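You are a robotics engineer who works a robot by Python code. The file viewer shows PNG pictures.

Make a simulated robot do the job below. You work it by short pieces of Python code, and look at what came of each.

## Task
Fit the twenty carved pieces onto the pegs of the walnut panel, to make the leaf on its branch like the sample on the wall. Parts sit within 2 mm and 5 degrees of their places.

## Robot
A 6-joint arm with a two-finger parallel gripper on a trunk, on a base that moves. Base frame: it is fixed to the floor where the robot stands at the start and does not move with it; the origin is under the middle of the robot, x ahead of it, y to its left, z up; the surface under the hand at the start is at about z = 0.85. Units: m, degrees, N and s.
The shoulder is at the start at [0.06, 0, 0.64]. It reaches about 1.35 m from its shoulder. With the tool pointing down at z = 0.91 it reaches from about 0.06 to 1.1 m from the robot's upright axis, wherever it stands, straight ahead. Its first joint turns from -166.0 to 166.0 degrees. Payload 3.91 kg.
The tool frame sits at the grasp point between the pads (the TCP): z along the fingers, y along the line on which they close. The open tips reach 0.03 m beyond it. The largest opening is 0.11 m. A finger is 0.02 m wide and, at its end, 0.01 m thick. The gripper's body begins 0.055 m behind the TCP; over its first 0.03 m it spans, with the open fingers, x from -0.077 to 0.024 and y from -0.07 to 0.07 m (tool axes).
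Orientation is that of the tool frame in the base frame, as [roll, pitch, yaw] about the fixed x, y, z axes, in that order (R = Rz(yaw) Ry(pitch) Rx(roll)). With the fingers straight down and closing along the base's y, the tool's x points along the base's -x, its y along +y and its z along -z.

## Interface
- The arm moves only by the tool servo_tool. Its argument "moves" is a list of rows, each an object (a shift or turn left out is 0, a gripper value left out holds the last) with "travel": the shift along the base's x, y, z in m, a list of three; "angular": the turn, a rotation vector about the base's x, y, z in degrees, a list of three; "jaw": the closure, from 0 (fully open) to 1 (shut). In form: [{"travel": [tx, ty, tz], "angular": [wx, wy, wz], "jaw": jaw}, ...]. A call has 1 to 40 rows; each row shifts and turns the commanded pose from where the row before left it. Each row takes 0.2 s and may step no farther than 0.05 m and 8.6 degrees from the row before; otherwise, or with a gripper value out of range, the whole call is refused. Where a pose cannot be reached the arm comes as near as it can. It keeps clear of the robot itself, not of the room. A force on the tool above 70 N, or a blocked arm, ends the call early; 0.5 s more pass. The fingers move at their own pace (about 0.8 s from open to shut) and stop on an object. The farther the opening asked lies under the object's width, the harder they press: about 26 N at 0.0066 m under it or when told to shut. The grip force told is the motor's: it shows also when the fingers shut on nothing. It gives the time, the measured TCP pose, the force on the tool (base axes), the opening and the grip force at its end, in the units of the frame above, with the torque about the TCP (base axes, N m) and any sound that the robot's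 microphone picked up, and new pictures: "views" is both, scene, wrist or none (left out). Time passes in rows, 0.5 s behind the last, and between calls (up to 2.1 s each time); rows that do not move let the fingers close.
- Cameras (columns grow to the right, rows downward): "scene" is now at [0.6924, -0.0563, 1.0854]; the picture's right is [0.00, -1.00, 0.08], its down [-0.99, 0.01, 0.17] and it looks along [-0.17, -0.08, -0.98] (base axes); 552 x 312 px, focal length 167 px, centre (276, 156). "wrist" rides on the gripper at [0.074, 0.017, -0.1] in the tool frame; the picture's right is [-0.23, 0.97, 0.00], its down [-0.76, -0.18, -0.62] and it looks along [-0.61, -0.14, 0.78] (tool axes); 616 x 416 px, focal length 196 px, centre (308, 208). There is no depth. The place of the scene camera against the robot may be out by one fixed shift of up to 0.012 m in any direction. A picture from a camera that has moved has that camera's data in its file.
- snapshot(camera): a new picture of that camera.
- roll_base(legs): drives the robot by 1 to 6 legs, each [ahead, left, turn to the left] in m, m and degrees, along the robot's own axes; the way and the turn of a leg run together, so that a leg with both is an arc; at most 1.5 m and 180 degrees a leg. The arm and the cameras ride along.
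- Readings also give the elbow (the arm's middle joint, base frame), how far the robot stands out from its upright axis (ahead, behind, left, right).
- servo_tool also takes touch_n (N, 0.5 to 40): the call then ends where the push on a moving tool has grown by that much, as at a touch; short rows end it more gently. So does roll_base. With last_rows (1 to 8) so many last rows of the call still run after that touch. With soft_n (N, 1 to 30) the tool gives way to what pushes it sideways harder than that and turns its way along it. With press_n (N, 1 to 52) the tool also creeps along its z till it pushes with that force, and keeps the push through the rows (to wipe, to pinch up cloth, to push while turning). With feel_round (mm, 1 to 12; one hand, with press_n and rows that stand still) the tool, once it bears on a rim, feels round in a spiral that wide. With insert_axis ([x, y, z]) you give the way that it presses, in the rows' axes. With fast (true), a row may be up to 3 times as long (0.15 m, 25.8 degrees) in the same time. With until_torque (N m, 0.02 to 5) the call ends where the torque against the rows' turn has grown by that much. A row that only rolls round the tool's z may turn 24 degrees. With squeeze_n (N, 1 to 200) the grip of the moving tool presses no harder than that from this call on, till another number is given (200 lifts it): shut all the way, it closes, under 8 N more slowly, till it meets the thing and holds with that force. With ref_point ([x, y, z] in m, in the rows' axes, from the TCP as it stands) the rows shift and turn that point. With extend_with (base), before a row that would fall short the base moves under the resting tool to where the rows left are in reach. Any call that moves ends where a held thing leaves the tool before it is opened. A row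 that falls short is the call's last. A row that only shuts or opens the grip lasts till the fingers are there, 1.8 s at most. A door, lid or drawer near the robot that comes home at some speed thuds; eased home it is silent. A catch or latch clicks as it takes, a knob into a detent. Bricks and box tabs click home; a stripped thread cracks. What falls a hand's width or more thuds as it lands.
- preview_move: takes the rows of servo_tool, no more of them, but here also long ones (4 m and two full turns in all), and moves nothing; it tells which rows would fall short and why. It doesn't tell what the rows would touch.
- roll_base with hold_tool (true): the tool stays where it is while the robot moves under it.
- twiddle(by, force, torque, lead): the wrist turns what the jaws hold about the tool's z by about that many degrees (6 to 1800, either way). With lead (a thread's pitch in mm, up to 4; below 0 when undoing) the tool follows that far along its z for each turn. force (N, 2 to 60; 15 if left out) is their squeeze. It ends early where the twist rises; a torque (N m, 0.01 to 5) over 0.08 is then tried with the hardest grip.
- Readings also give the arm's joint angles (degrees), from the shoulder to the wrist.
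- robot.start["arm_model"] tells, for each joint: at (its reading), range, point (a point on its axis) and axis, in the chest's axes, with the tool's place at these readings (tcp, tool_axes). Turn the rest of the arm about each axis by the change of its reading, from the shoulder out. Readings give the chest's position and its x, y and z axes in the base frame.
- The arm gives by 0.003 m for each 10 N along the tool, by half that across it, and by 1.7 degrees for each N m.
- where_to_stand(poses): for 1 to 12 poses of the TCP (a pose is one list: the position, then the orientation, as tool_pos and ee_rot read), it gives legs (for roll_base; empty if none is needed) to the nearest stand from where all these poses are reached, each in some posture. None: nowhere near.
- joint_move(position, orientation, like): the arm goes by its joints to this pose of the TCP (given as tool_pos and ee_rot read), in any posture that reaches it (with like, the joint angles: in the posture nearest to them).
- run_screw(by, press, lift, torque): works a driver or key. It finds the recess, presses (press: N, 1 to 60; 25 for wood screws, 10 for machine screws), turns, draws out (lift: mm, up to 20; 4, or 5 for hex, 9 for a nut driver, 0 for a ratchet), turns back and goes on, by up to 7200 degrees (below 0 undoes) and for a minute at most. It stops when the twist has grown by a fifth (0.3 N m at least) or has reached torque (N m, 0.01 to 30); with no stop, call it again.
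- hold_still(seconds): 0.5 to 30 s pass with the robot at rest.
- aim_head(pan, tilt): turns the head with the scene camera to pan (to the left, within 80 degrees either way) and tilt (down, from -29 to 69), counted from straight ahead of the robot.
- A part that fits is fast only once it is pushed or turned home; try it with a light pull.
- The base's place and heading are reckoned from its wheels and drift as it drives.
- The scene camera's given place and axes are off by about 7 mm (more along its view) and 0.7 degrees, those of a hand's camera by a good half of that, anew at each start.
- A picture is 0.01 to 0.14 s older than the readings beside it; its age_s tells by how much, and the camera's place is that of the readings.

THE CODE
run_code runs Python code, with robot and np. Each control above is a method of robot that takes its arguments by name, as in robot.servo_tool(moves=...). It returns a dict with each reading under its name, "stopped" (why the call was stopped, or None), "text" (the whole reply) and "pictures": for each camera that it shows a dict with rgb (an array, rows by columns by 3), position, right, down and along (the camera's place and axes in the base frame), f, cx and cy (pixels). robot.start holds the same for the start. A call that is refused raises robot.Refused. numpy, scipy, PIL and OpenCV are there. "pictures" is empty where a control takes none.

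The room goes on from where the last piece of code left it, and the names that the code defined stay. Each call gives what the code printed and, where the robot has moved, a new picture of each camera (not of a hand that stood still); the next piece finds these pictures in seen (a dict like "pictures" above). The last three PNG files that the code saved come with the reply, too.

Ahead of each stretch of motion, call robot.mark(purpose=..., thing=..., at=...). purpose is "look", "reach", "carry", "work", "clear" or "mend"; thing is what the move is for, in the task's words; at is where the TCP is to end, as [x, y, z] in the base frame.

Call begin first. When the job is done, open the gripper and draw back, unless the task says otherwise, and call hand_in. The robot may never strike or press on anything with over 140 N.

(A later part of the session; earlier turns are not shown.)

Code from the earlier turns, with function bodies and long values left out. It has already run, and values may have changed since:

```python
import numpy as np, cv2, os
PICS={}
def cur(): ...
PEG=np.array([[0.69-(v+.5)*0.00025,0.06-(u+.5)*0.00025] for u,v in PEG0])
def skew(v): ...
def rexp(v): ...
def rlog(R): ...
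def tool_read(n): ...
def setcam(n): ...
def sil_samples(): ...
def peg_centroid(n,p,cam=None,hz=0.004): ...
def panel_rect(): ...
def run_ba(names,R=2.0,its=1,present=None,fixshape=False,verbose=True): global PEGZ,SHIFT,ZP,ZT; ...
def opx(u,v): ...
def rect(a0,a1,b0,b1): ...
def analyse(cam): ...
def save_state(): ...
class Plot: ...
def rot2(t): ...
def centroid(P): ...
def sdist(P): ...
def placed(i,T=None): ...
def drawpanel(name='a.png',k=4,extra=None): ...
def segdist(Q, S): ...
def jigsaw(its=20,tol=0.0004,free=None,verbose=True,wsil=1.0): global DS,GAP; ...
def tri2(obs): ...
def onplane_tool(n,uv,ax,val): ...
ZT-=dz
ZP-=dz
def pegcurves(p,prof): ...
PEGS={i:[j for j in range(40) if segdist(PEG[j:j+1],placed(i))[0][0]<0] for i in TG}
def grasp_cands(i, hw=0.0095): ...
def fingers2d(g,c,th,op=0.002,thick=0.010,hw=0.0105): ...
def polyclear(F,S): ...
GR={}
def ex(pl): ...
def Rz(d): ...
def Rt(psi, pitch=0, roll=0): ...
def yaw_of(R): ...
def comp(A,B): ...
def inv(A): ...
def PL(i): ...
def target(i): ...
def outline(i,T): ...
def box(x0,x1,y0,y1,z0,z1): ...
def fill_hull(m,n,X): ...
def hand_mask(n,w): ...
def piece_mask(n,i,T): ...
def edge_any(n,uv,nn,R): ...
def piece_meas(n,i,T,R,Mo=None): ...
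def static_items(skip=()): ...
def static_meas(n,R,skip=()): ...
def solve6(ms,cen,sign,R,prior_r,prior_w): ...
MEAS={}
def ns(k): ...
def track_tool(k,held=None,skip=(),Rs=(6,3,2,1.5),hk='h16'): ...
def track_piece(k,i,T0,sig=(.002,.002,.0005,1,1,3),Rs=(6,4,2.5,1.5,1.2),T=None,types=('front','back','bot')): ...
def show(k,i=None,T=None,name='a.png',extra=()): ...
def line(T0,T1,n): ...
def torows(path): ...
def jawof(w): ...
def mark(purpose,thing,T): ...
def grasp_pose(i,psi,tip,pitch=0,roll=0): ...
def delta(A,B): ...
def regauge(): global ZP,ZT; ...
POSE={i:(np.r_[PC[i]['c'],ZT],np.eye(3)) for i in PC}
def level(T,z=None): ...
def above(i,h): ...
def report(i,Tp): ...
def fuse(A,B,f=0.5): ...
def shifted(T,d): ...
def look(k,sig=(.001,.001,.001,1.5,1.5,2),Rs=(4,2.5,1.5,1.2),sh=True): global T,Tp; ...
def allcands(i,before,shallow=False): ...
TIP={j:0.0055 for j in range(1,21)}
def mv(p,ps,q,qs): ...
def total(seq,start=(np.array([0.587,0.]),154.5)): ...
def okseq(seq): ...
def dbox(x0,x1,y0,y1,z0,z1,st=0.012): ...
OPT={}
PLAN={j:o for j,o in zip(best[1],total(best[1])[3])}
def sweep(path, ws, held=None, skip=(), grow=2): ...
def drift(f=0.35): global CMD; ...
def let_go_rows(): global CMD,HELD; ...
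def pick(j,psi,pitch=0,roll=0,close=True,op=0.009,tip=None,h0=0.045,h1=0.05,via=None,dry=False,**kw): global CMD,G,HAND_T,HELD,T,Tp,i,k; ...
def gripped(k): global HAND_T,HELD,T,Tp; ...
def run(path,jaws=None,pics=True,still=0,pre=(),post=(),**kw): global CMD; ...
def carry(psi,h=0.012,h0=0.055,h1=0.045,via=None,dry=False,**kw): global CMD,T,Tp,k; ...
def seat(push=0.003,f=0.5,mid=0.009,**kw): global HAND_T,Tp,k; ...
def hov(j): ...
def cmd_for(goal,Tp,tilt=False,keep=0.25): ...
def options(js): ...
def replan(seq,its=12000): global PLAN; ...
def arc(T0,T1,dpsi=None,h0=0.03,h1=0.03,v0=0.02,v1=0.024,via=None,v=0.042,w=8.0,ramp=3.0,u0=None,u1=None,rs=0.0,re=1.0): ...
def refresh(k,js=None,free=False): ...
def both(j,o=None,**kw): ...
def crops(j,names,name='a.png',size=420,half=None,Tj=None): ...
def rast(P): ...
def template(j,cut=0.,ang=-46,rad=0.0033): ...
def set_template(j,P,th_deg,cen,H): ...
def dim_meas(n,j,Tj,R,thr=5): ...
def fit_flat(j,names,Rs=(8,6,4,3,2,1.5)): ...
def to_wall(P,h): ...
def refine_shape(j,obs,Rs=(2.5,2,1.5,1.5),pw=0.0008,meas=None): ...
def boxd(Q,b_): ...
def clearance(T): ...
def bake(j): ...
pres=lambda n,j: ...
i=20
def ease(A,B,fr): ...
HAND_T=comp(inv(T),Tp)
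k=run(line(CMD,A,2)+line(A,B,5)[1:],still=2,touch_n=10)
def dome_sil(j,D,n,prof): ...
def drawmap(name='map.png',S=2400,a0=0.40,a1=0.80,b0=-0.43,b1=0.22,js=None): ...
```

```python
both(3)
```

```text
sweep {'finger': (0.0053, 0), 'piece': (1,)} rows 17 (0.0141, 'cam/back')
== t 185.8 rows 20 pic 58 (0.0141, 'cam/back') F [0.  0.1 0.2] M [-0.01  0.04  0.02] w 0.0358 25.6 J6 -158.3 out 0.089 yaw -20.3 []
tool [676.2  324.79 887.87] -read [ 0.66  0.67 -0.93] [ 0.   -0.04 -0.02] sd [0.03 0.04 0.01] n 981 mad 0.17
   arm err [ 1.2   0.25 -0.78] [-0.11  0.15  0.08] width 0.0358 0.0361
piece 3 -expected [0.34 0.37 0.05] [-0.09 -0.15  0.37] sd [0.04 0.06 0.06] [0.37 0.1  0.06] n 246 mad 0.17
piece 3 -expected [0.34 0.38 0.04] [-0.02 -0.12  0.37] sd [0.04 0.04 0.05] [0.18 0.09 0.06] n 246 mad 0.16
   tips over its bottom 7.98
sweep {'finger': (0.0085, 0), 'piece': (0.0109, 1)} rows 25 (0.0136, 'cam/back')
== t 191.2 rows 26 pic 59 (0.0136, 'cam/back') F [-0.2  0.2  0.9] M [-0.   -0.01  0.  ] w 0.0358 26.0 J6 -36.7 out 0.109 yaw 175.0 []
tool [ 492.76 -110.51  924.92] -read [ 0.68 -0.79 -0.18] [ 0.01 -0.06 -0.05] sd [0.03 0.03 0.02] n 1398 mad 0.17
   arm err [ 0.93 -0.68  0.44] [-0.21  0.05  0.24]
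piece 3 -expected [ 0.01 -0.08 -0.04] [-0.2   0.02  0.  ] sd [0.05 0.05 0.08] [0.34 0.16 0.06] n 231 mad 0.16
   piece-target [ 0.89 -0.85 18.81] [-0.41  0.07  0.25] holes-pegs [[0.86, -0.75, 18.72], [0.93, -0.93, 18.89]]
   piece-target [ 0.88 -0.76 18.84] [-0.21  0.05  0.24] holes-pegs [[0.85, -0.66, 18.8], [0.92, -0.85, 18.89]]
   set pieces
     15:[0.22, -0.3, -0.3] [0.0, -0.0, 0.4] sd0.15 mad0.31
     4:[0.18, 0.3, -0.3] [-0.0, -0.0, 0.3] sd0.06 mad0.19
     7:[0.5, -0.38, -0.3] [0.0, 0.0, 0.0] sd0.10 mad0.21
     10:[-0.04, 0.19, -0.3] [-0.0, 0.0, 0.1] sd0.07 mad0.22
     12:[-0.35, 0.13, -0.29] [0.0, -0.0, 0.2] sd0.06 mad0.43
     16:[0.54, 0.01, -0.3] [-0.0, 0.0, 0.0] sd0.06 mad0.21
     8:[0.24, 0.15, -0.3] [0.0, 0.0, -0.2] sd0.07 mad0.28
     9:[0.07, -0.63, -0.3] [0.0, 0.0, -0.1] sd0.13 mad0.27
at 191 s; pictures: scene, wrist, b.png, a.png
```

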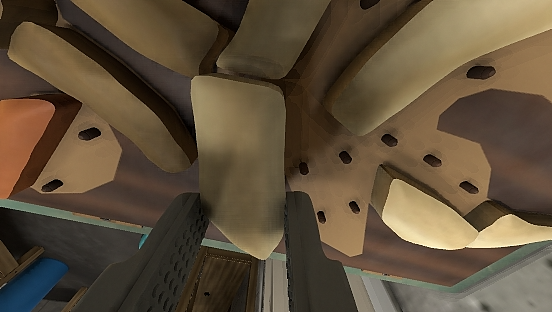

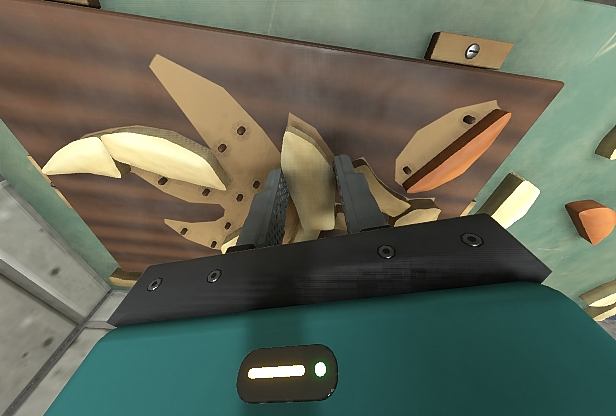

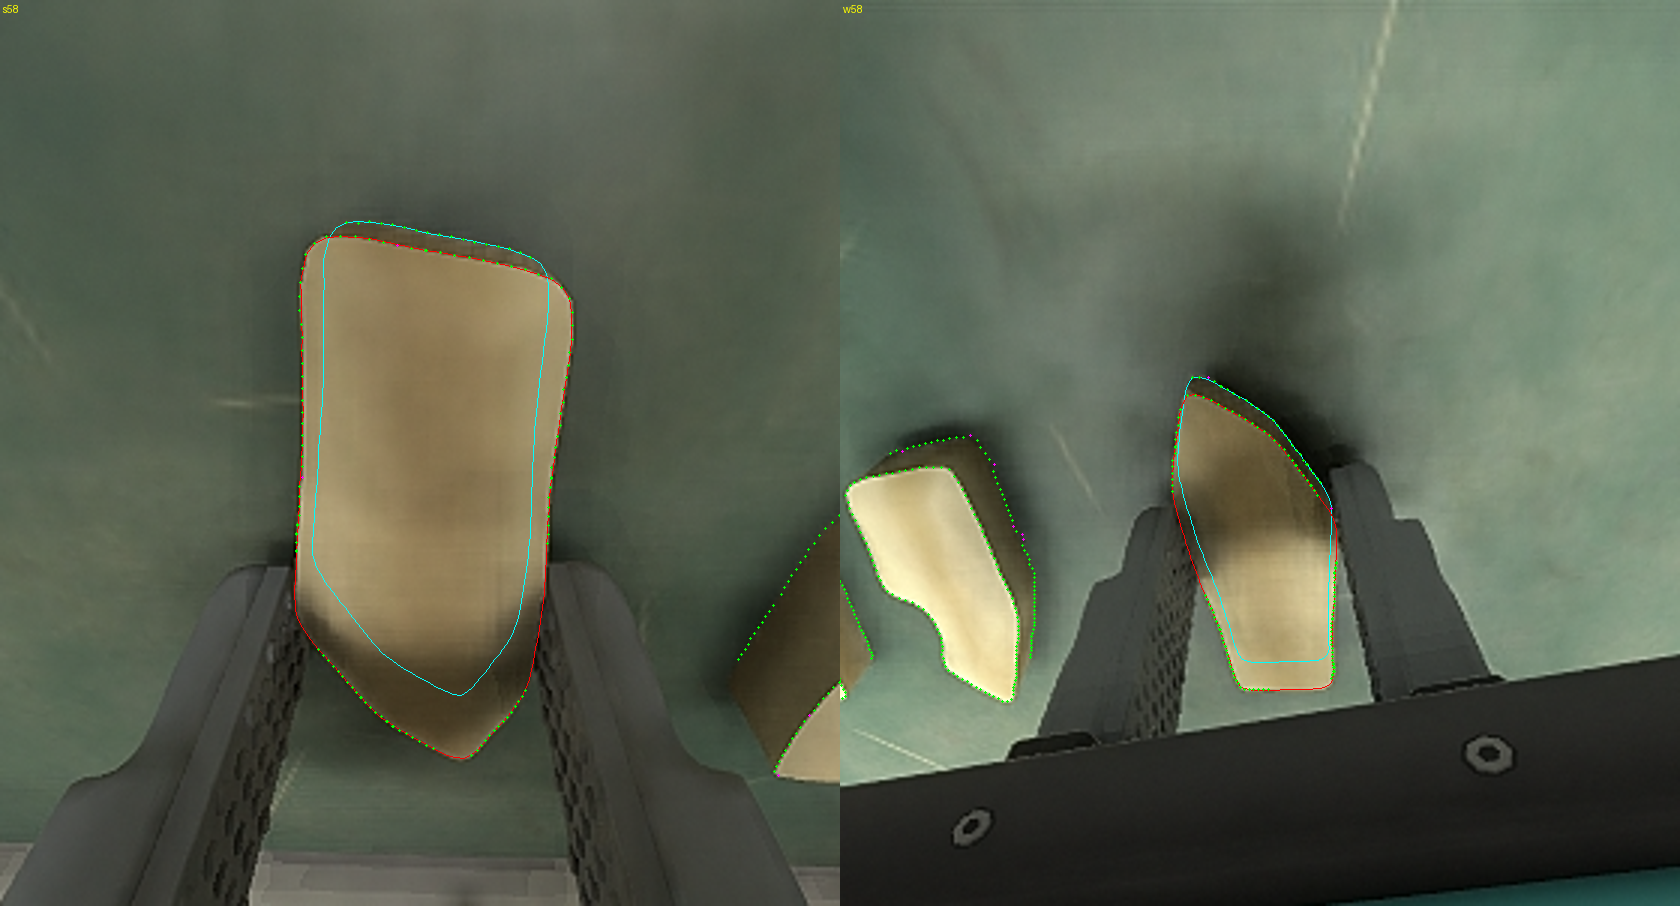

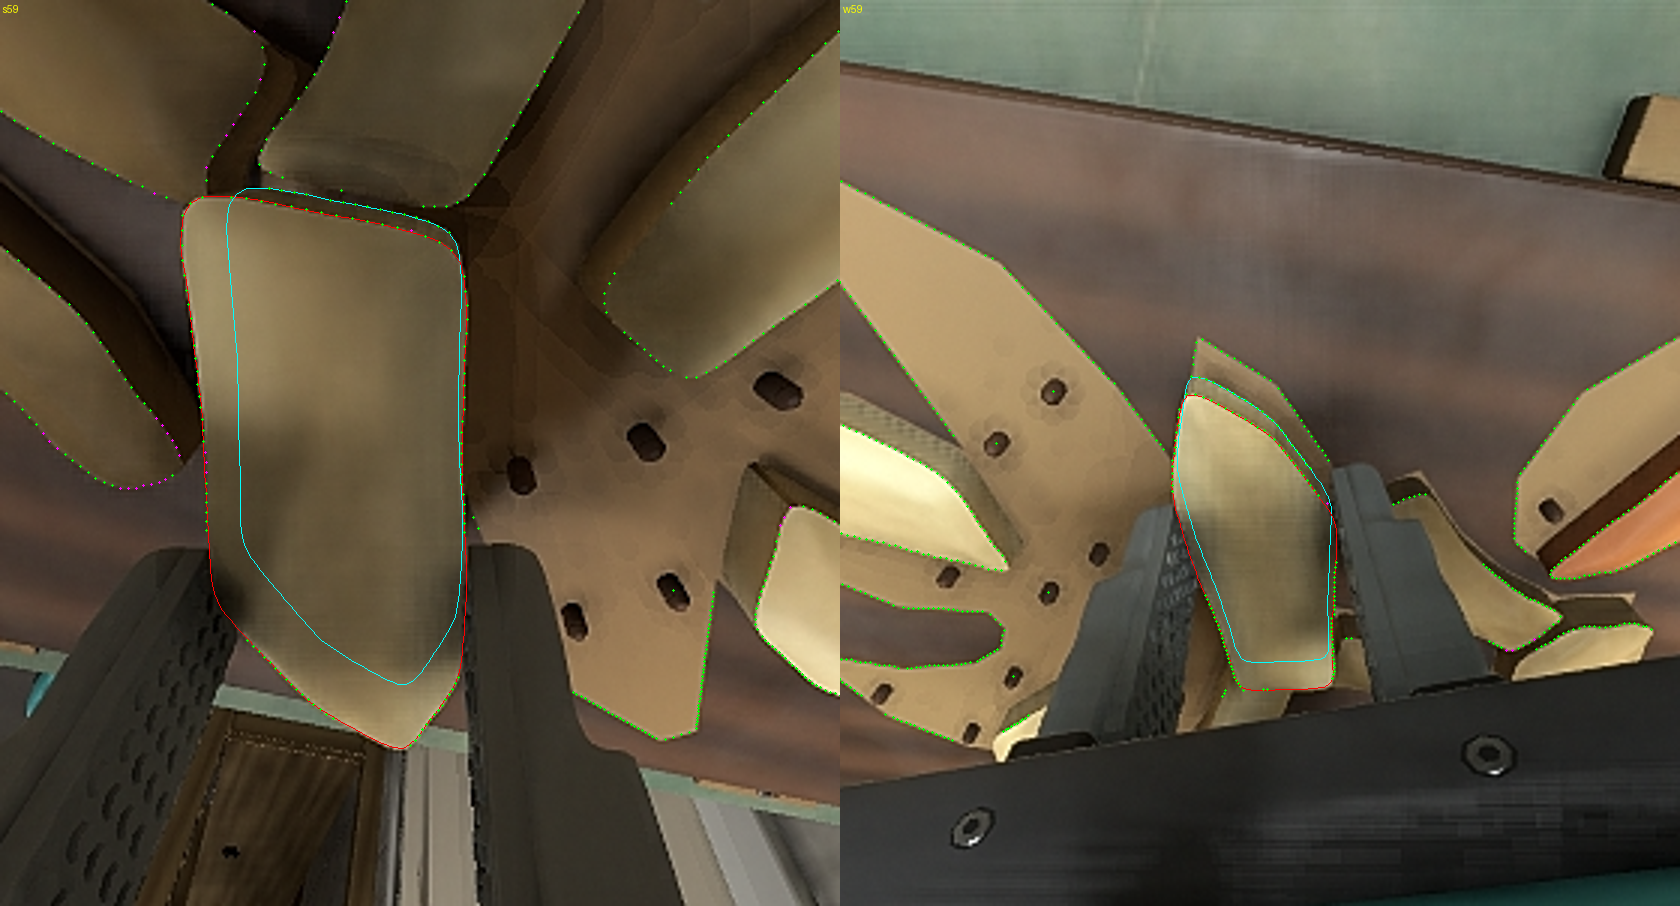

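```python
seat()
```

```text
sweep (0.0083, 1)
== t 193.4 rows 10 pic 60 (0.026, 'head/low') F [0.4 0.8 9.5] M [0.1  0.04 0.02] w 0.0358 25.9 J6 -36.4 out 0.109 yaw 174.6 []
tool [ 491.74 -110.25  905.73] -read [ 0.58  0.11 -0.27] [ 0.   -0.09 -0.09] sd [0.02 0.03 0.02] n 1114 mad 0.17
   arm err [ 0.02 -0.72  3.01] [ 0.14  0.05 -0.15]
piece 3 -expected [-0.03 -0.03  0.01] [-0.09  0.03  0.07] sd [0.05 0.06 0.08] [0.37 0.16 0.07] n 205 mad 0.20
   piece-target [-0.18 -0.56 -0.36] [-0.22  0.13 -0.12] holes-pegs [[-0.16, -0.61, -0.44], [-0.19, -0.52, -0.28]]
   piece-target [-0.15 -0.53 -0.37] [-0.13  0.1  -0.19] holes-pegs [[-0.12, -0.61, -0.43], [-0.17, -0.47, -0.32]]
at 193 s; pictures: scene, wrist, a.png
```

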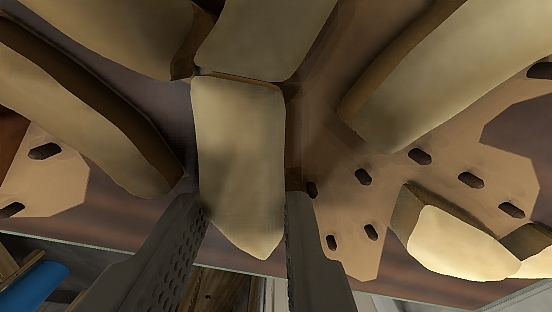

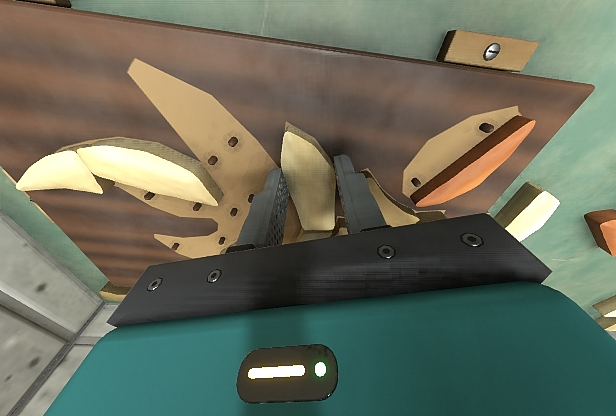

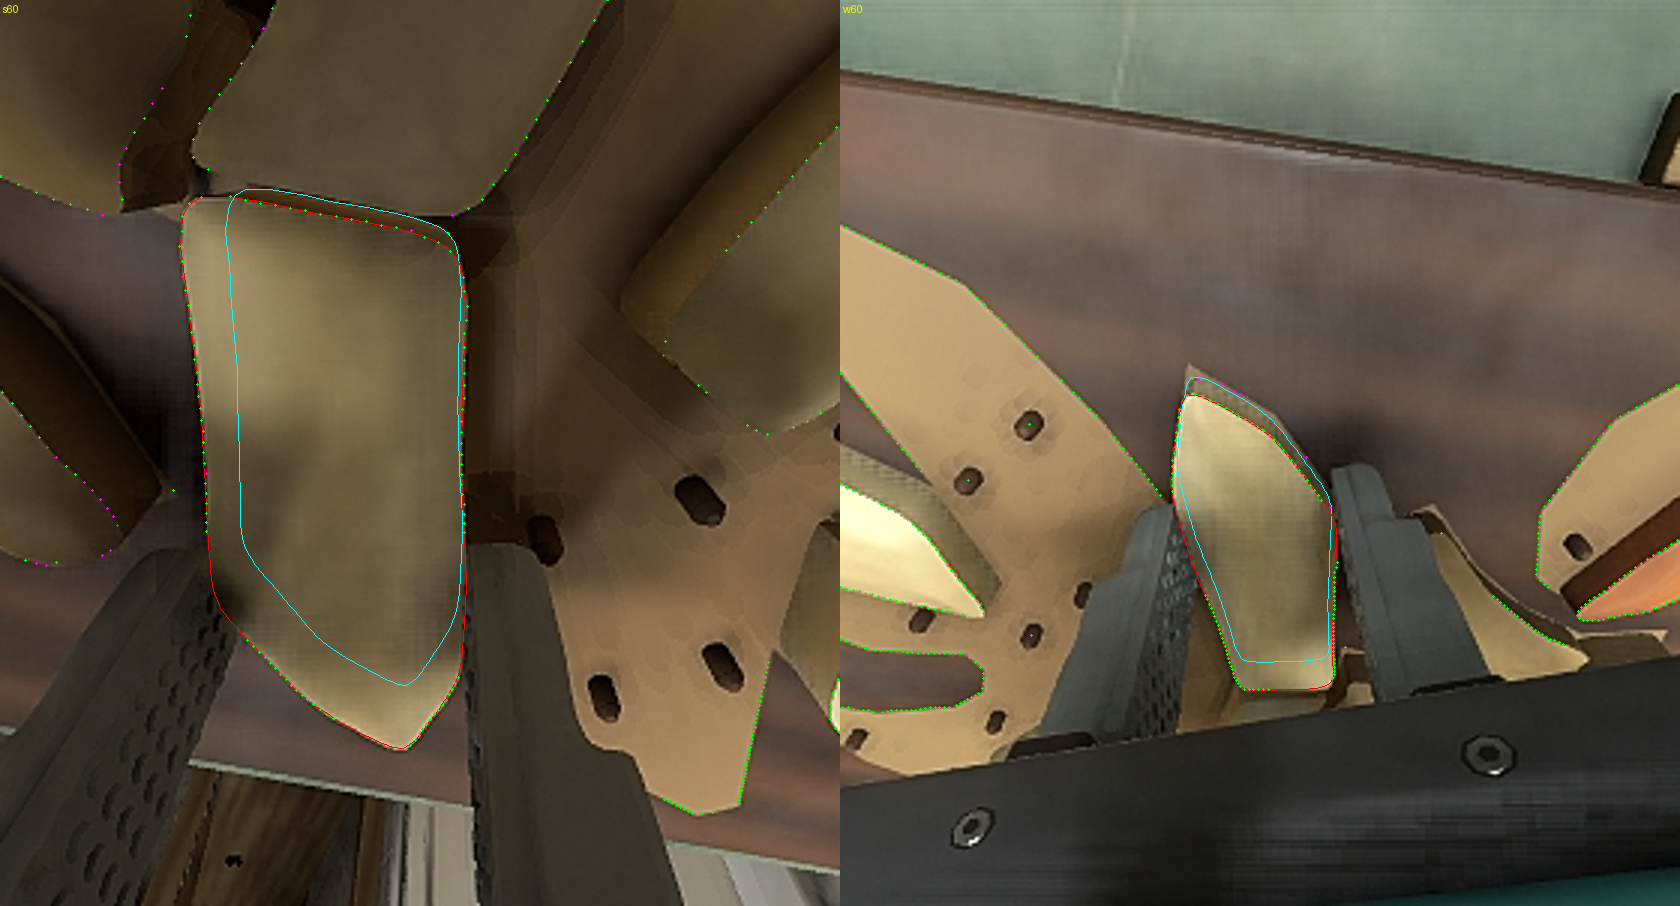

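```python
both(18)
```

```text
sweep {'finger': (0.0002, 0), 'piece': (1,)} rows 13 (0.0275, 'head/low')
== t 198.2 rows 16 pic 61 (0.0275, 'head/low') F [-0.1 -0.2  0.1] M [0.   0.   0.01] w 0.0434 26.1 J6 15.6 out 0.112 yaw 159.9 []
tool [437.85 164.61 884.79] -read [-0.44  0.6  -0.71] [ 0.03 -0.07  0.05] sd [0.09 0.2  0.2 ] n 261 mad 0.42
   arm err [ 1.07  1.32 -0.56] [-0.09  0.13 -0.15] width 0.0434 0.0425
piece 18 -expected [ 0.83  0.14 -0.57] [-0.11  0.01 -0.15] sd [0.05 0.05 0.05] [0.22 0.12 0.09] n 231 mad 0.14
piece 18 -expected [ 0.9   0.16 -0.41] [-0.14 -0.06 -0.16] sd [0.05 0.04 0.05] [0.15 0.11 0.1 ] n 231 mad 0.20
   tips over its bottom 5.35
sweep {'finger': (0.0053, 0), 'piece': (0.0101, 1)} rows 16 (0.0272, 'head/low')
== t 202.6 rows 17 pic 62 (0.0272, 'head/low') F [-0.1  0.5 -0.1] M [-0.02  0.01  0.01] w 0.0434 25.7 J6 -86.1 out 0.105 yaw -142.5 []
tool [ 593.26 -217.05  922.2 ] -read [-0.79  1.03 -0.  ] [-0.1  -0.12 -0.16] sd [0.03 0.03 0.03] n 1062 mad 0.26
   arm err [-0.5   0.77  0.24] [-0.02 -0.12 -0.27]
piece 18 -expected [-0.01  0.04 -0.14] [0.   0.12 0.05] sd [0.05 0.05 0.06] [0.14 0.23 0.11] n 215 mad 0.13
   piece-target [-0.45  0.78 18.59] [-0.01  0.   -0.22] holes-pegs [[-0.41, 0.73, 18.59], [-0.52, 0.81, 18.59]]
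   piece-target [-0.45  0.74 18.73] [-0.02 -0.12 -0.27] holes-pegs [[-0.39, 0.68, 18.76], [-0.52, 0.77, 18.73]]
   set pieces
     4:[0.21, 0.11, -0.27] [0.0, 0.0, 0.1] sd0.05 mad0.25
     7:[0.25, -0.49, -0.28] [0.0, -0.0, -0.4] sd0.13 mad0.17
     10:[-0.1, 0.07, -0.29] [0.0, -0.0, 0.1] sd0.07 mad0.26
     8:[0.18, 0.0, -0.3] [0.0, -0.0, 0.3] sd0.34 mad0.34
     3:[-0.31, -0.44, -0.3] [0.0, 0.0, 0.0] sd0.12 mad0.23
at 203 s; pictures: scene, wrist, b.png, a.png
```

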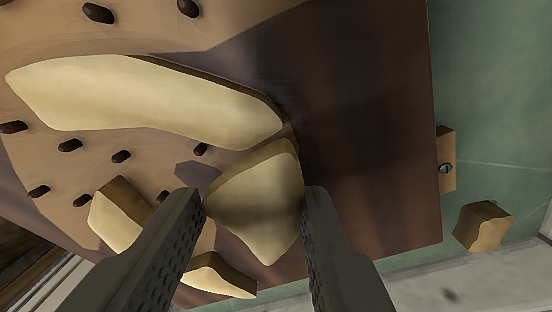

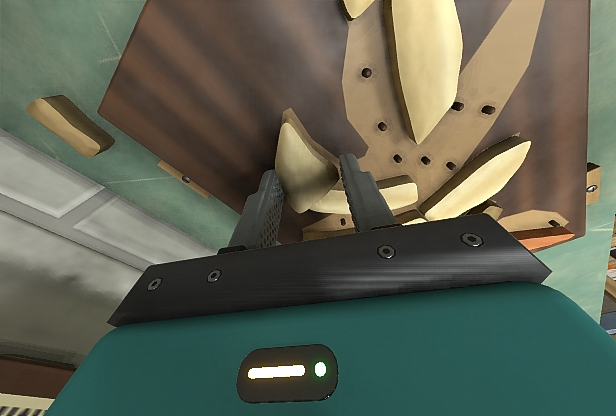

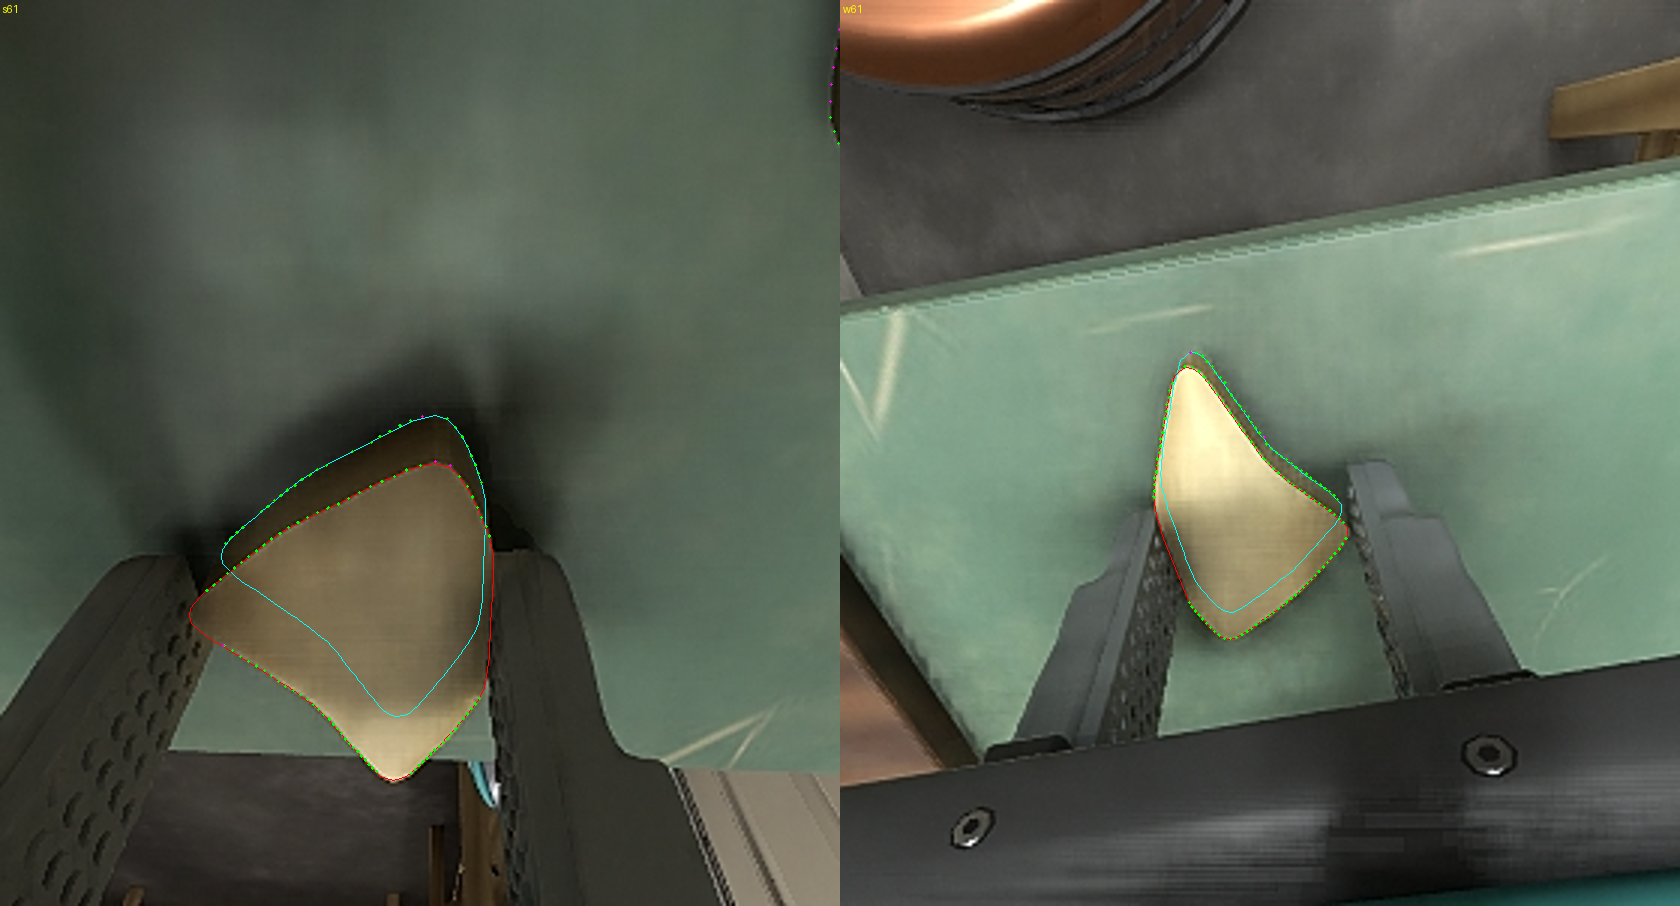

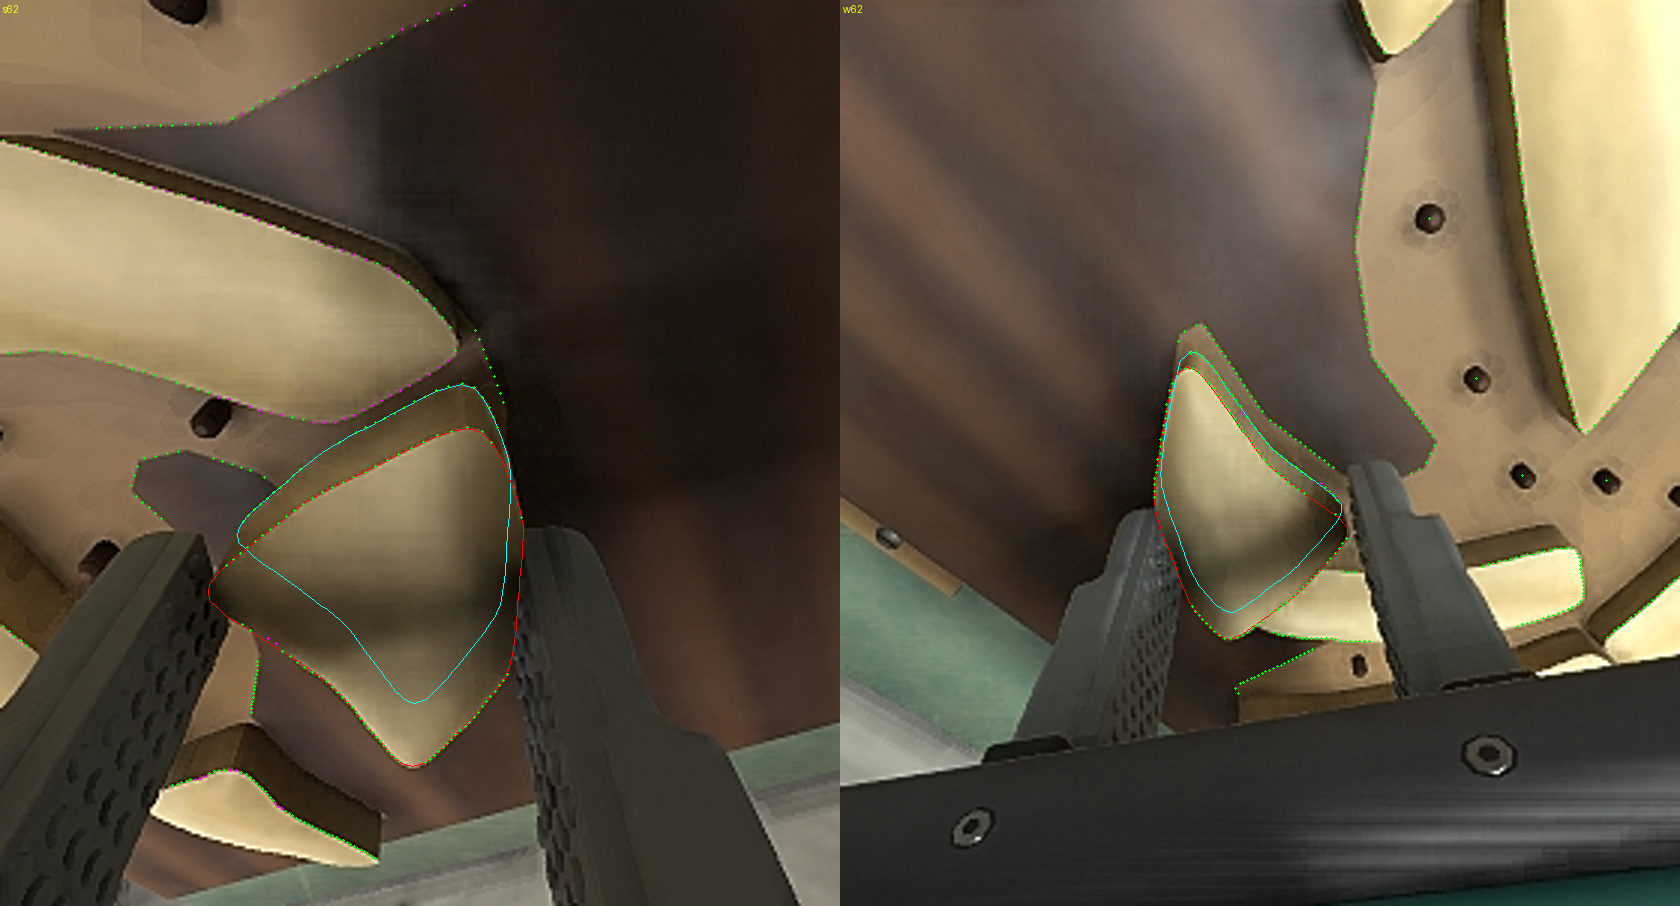

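```python
def resid(k):
    for n in ns(k):
        d={}
        for m in MEAS[k]:
            if m[0]==n and (m[6]>0).any(): d.setdefault((m[1] if m[1] in('sil','peg') else m[2]),[]).append(m[5][m[6]>0])
        print(n,PICS[n].get('age_s'),{a:(len(np.concatenate(v)),round(float(np.median(abs(np.concatenate(v)))),2)) for a,v in d.items()})
resid('61'); resid('62')
T=track_tool('62',held=(i,HAND_T),Rs=(6,3,2,1.5,1.5,1.2)); resid('62'); print(list(PICS['s62'].keys()))
```

```text
s61 0.047 {13: (49, 0.55), 18: (215, 0.1)}
w61 0.042 {'sil': (91, 0.1), 12: (39, 0.2), 8: (82, 0.51), 18: (247, 0.12)}
s62 0.042 {'sil': (132, 0.13), 19: (83, 0.21), 4: (137, 0.38), 7: (54, 0.37), 10: (37, 0.27), 18: (103, 0.08)}
w62 0.037 {'sil': (217, 0.1), 'peg': (10, 0.08), 19: (115, 0.36), 4: (67, 0.15), 7: (9, 0.34), 10: (103, 0.12), 3: (98, 0.12), 18: (112, 0.1)}
tool [ 593.23 -217.07  922.22] -read [-0.81  1.    0.02] [-0.09 -0.13 -0.15] sd [0.03 0.03 0.03] n 1058 mad 0.21
s62 0.042 {'sil': (133, 0.14), 19: (81, 0.2), 4: (137, 0.16), 7: (54, 0.09), 10: (37, 0.18)}
w62 0.037 {'sil': (218, 0.09), 'peg': (10, 0.09), 19: (113, 0.36), 4: (65, 0.18), 7: (9, 0.58), 10: (103, 0.12), 3: (98, 0.09)}
['position', 'right', 'down', 'along', 'f', 'cx', 'cy', 'age_s', 'rgb', 'tp', 'rpy', 'pantilt', 'J', 'gw']
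at 203 s; pictures: none, as the robot has not moved
```

```python
seat()
options([6,1,5,2,13,11])
```

```text
sweep (0.0059, 1)
== t 204.8 rows 10 pic 63 (0.0232, 'head/low') F [3.3 0.7 8. ] M [ 0.02 -0.01  0.  ] w 0.0434 25.9 J6 -86.7 out 0.106 yaw -141.9 []
tool [ 593.55 -217.59  903.57] -read [ 0.47  1.25 -0.63] [-0.07 -0.13 -0.19] sd [0.03 0.03 0.03] n 768 mad 0.21
   arm err [-0.21  0.37  3.37] [-0.03 -0.12  0.27]
piece 18 -expected [-0.01  0.02 -0.05] [-0.   -0.    0.05] sd [0.06 0.06 0.06] [0.15 0.26 0.11] n 179 mad 0.17
   piece-target [-0.05  0.27 -0.02] [-0.04 -0.16  0.37] holes-pegs [[-0.13, 0.35, 0.01], [0.06, 0.23, -0.02]]
   piece-target [-0.04  0.25  0.03] [-0.04 -0.16  0.31] holes-pegs [[-0.11, 0.32, 0.06], [0.05, 0.22, 0.03]]
6 [(-6.5, 40.4, 9, (0.013, 'head/sample')), (173.5, -139.6, -3, (0.0115, 'cam/sample'))]
1 [(-1.5, 154.4, 15, (0.012, 'head/back')), (178.5, -25.6, -12, (0.0087, 'head/sample'))]
5 [(-3.0, -142.5, 3, (0.0139, 'head/back')), (177.0, 37.5, 0, (0.0199, 'cam/back'))]
2 [(177.0, -25.9, 0, (0.0168, 'cam/back'))]
13 [(0.0, -102.2, 0, (0.0337, 'head/low'))]
11 [(-122.5, -30.7, 0, (0.0317, 'head/low')), (57.5, 149.3, 0, (0.0317, 'head/low'))]
at 205 s; pictures: scene, wrist, a.png
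```

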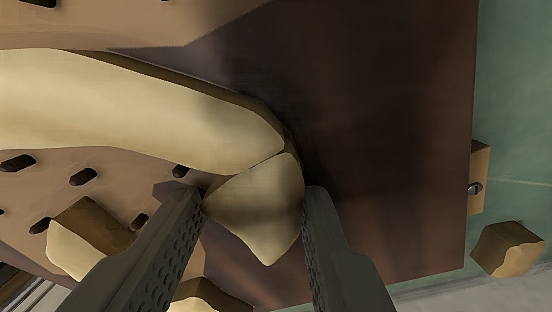

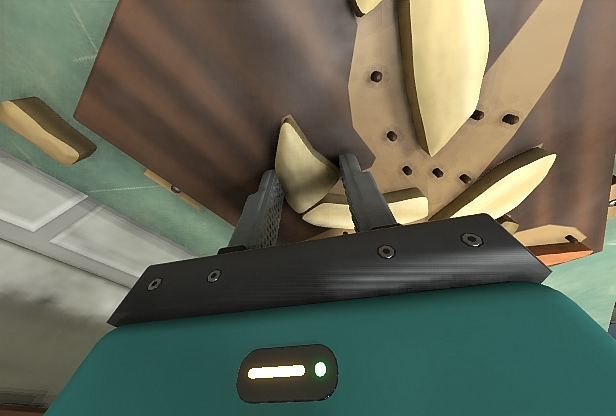

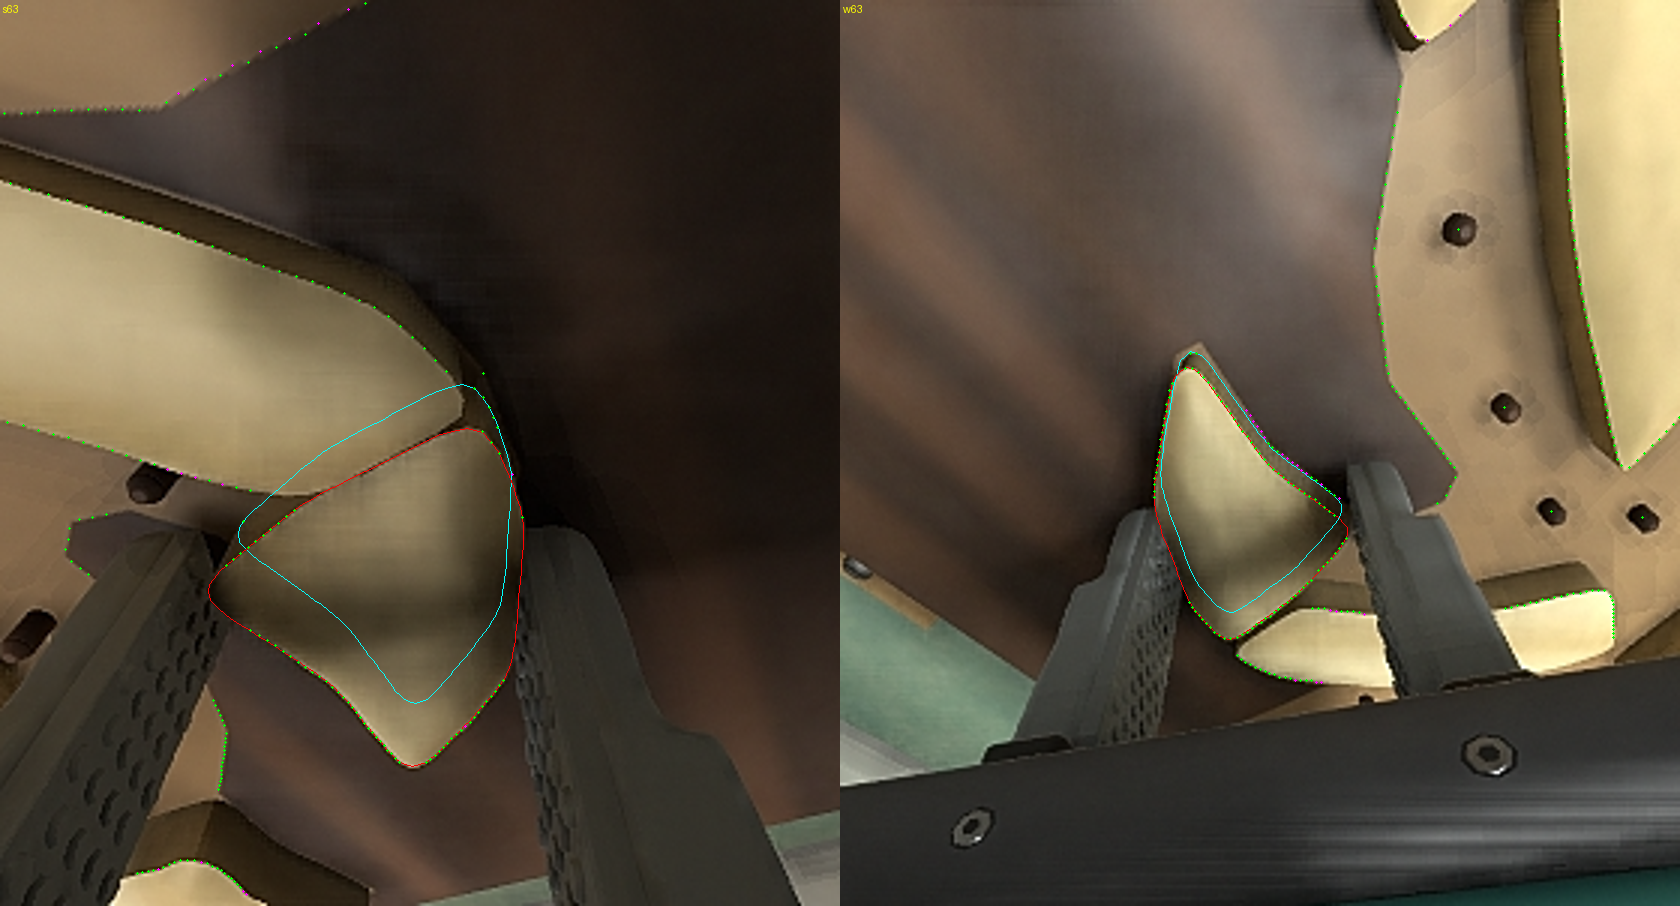

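```python
PLAN[6]=OPT[6][0]
G_=grasp_pose(6,-6.5,TIP[6],9); Hh=comp(target(6),comp(inv(POSE[6]),G_))
w=GR[6]['w']/2
for X in (G_,Hh):
    F=np.array([[x,sg*y,.03] for sg in(1,-1) for x in(-.01,.01) for y in (w,w+.0095)])@X[1].T+X[0]
    print(((F-[0,0,ZT if X is G_ else ZP])*1000).round(1))
print(PEG[PEGS[5]]*1000)
p=pick(6,-6.5,9,dry=True)
for X in p: print((X[0]*1000).round(0),round(yaw_of(X[1]),1),clearance(X))
```

```text
[[680.  124.3  10.8]
 [681.1 133.8  10.8]
 [660.4 126.6   7.6]
 [661.5 136.    7.6]
 [677.4 100.9  10.8]
 [676.3  91.5  10.8]
 [657.8 103.2   7.6]
 [656.7  93.7   7.6]]
[[ 483.4 -141.7   10.8]
 [ 477.3 -134.5   10.8]
 [ 468.4 -154.5    7.6]
 [ 462.2 -147.3    7.6]
 [ 498.7 -159.7   10.8]
 [ 504.8 -166.9   10.8]
 [ 483.6 -172.5    7.6]
 [ 489.8 -179.7    7.6]]
[[ 490.41685358 -181.27864581]
 [ 521.87967357 -156.09001987]]
sweep {'finger': (0.0062, 0), 'piece': (1,)} rows 14 (0.0023, 'head/sample')
every row is in reach
[ 594. -218.  904.] 62.0 (0.0269, 'head/low')
[ 594. -218.  915.] 62.0 (0.0377, 'head/low')
[ 594. -215.  938.] 60.0 (0.0611, 'head/low')
[ 601. -183.  948.] 53.2 (0.0492, 'head/sample')
[ 610. -142.  951.] 45.3 (0.0336, 'head/sample')
[ 618. -101.  951.] 37.3 (0.027, 'head/sample')
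[627. -61. 951.] 29.4 (0.0135, 'head/sample')
[636. -20. 949.] 21.5 (0.007, 'head/sample')
[644.  20. 947.] 13.6 (0.0023, 'head/sample')
[652.  59. 944.] 6.2 (0.0046, 'head/sample')
[659.  90. 939.] -0.1 (0.0125, 'head/sample')
[664. 112. 927.] -5.1 (0.0123, 'head/sample')
[664. 114. 908.] -6.5 (0.0131, 'head/sample')
[664. 114. 895.] -6.5 (0.0133, 'head/sample')
[664. 114. 889.] -6.5 (0.013, 'head/sample')
at 205 s; pictures: scene, wrist
```

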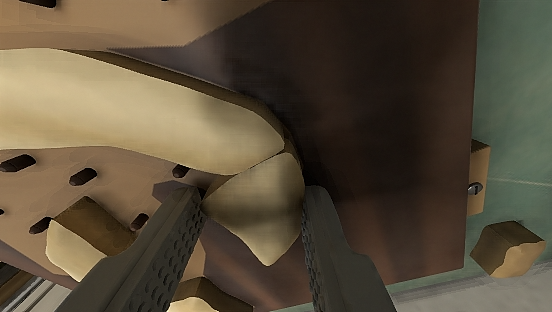

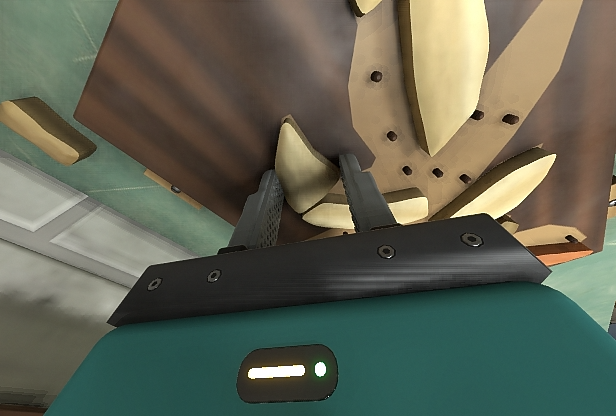

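```python
TIP[6]=0.0102
via=[(0.60,0.04,0.95)]
p=pick(6,-6.5,9,dry=True,via=via); print([clearance(X)[0] for X in p])
if min(clearance(X)[0] for X in p)>0.011: pick(6,-6.5,9,via=via)
```

```text
sweep {'finger': (0.0062, 0), 'piece': (1,)} rows 15 (0.0127, 'head/sample')
every row is in reach
[0.0269, 0.0369, 0.0588, 0.0569, 0.0499, 0.0464, 0.0383, 0.0364, 0.0335, 0.026, 0.0278, 0.0173, 0.0127, 0.0132, 0.0132, 0.0132]
sweep {'finger': (0.0062, 0), 'piece': (1,)} rows 15 (0.0127, 'head/sample')
== t 209.6 rows 18 pic 64 (0.0127, 'head/sample') F [ 0.3  0.3 -0.2] M [ 0.02 -0.01  0.02] w 0.0223 25.5 J6 16.4 out 0.097 yaw 149.4 []
tool [664.18 113.62 889.44] -read [ 1.16 -0.14 -0.86] [ 0.09 -0.04  0.01] sd [0.04 0.04 0.03] n 668 mad 0.31
   arm err [-0.06 -0.66 -0.24] [-0.09  0.08  0.28] width 0.0223 0.0236
piece 6 -expected [-0.04 -0.89  0.51] [-0.38  0.2   0.19] sd [0.06 0.08 0.08] [0.37 0.1  0.03] n 252 mad 0.17
piece 6 -expected [ 0.04 -0.8   0.26] [0.02 0.3  0.2 ] sd [0.06 0.04 0.06] [0.18 0.09 0.03] n 259 mad 0.23
   tips over its bottom 9.69
at 210 s; pictures: scene, wrist, a.png
```

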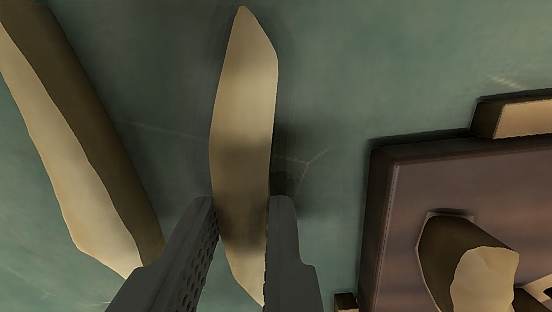

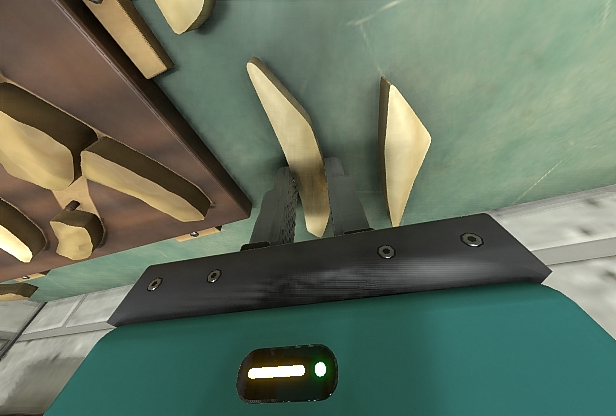

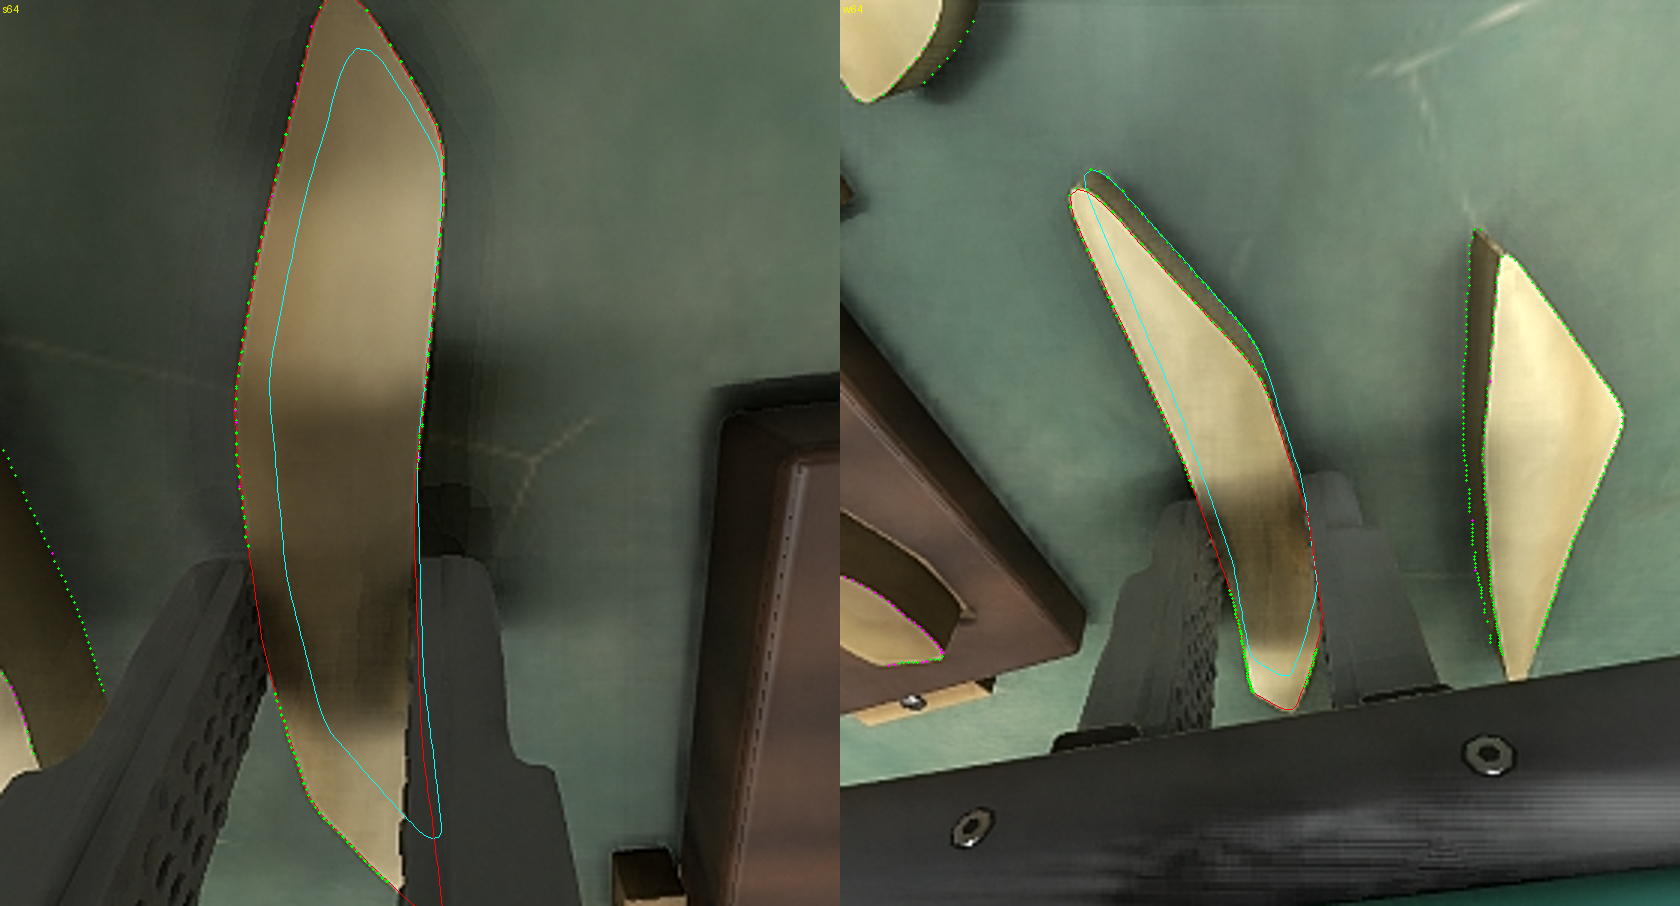

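```python
p=carry(40.4,h=hov(6),dry=True); print([clearance(X)[0] for X in p],hov(6))
if min(clearance(X)[0] for X in p)>0.010:
    carry(40.4,h=hov(6)); refresh(k)
```

```text
sweep {'finger': (0.0085, 0), 'piece': (0.0008, 13)} rows 14 (0.013, 'head/sample')
every row is in reach
[0.0131, 0.013, 0.013, 0.0242, 0.0284, 0.0476, 0.0893, 0.0922, 0.0943, 0.0952, 0.0944, 0.0895, 0.0747, 0.0624, 0.0568] 0.016466965712985525
sweep {'finger': (0.0085, 0), 'piece': (0.0008, 13)} rows 14 (0.013, 'head/sample')
== t 212.9 rows 15 pic 65 (0.013, 'head/sample') F [ 0.7 -0.5  0. ] M [-0.01 -0.    0.03] w 0.0223 26.3 J6 -70.6 out 0.096 yaw -164.1 []
tool [ 478.87 -159.35  924.  ] -read [-1.    0.93 -0.5 ] [ 0.02 -0.01  0.07] sd [0.04 0.05 0.04] n 1115 mad 0.25
   arm err [-0.76  0.87  0.13] [ 0.28  0.12 -0.04]
piece 6 -expected [ 0.   -0.05  0.19] [ 0.   -0.09 -0.01] sd [0.06 0.08 0.08] [0.25 0.24 0.03] n 260 mad 0.13
   piece-target [-0.84  1.01 16.79] [ 0.29  0.03 -0.05] holes-pegs [[-0.85, 1.02, 16.75], [-0.82, 1.0, 16.87]]
   piece-target [-0.84  1.06 16.6 ] [ 0.28  0.12 -0.04] holes-pegs [[-0.84, 1.06, 16.59], [-0.83, 1.04, 16.65]]
   set pieces
     4:[0.17, 0.11, -0.3] [-0.0, -0.0, 0.2] sd0.06 mad0.22
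     7:[0.51, -0.27, -0.28] [0.0, 0.0, -0.2] sd0.07 mad0.28
     10:[0.01, 0.14, -0.3] [0.0, 0.0, 0.0] sd0.06 mad0.22
     12:[-0.6, 0.06, -0.3] [-0.0, 0.0, 0.8] sd0.14 mad0.40
     8:[0.25, 0.28, -0.3] [-0.0, -0.0, 0.4] sd0.27 mad0.25
     3:[-0.28, -0.65, -0.3] [-0.0, 0.0, -0.1] sd0.08 mad0.22
     18:[-0.1, 0.17, -0.3] [0.0, -0.0, 0.2] sd0.06 mad0.27
at 213 s; pictures: scene, wrist, a.png
```

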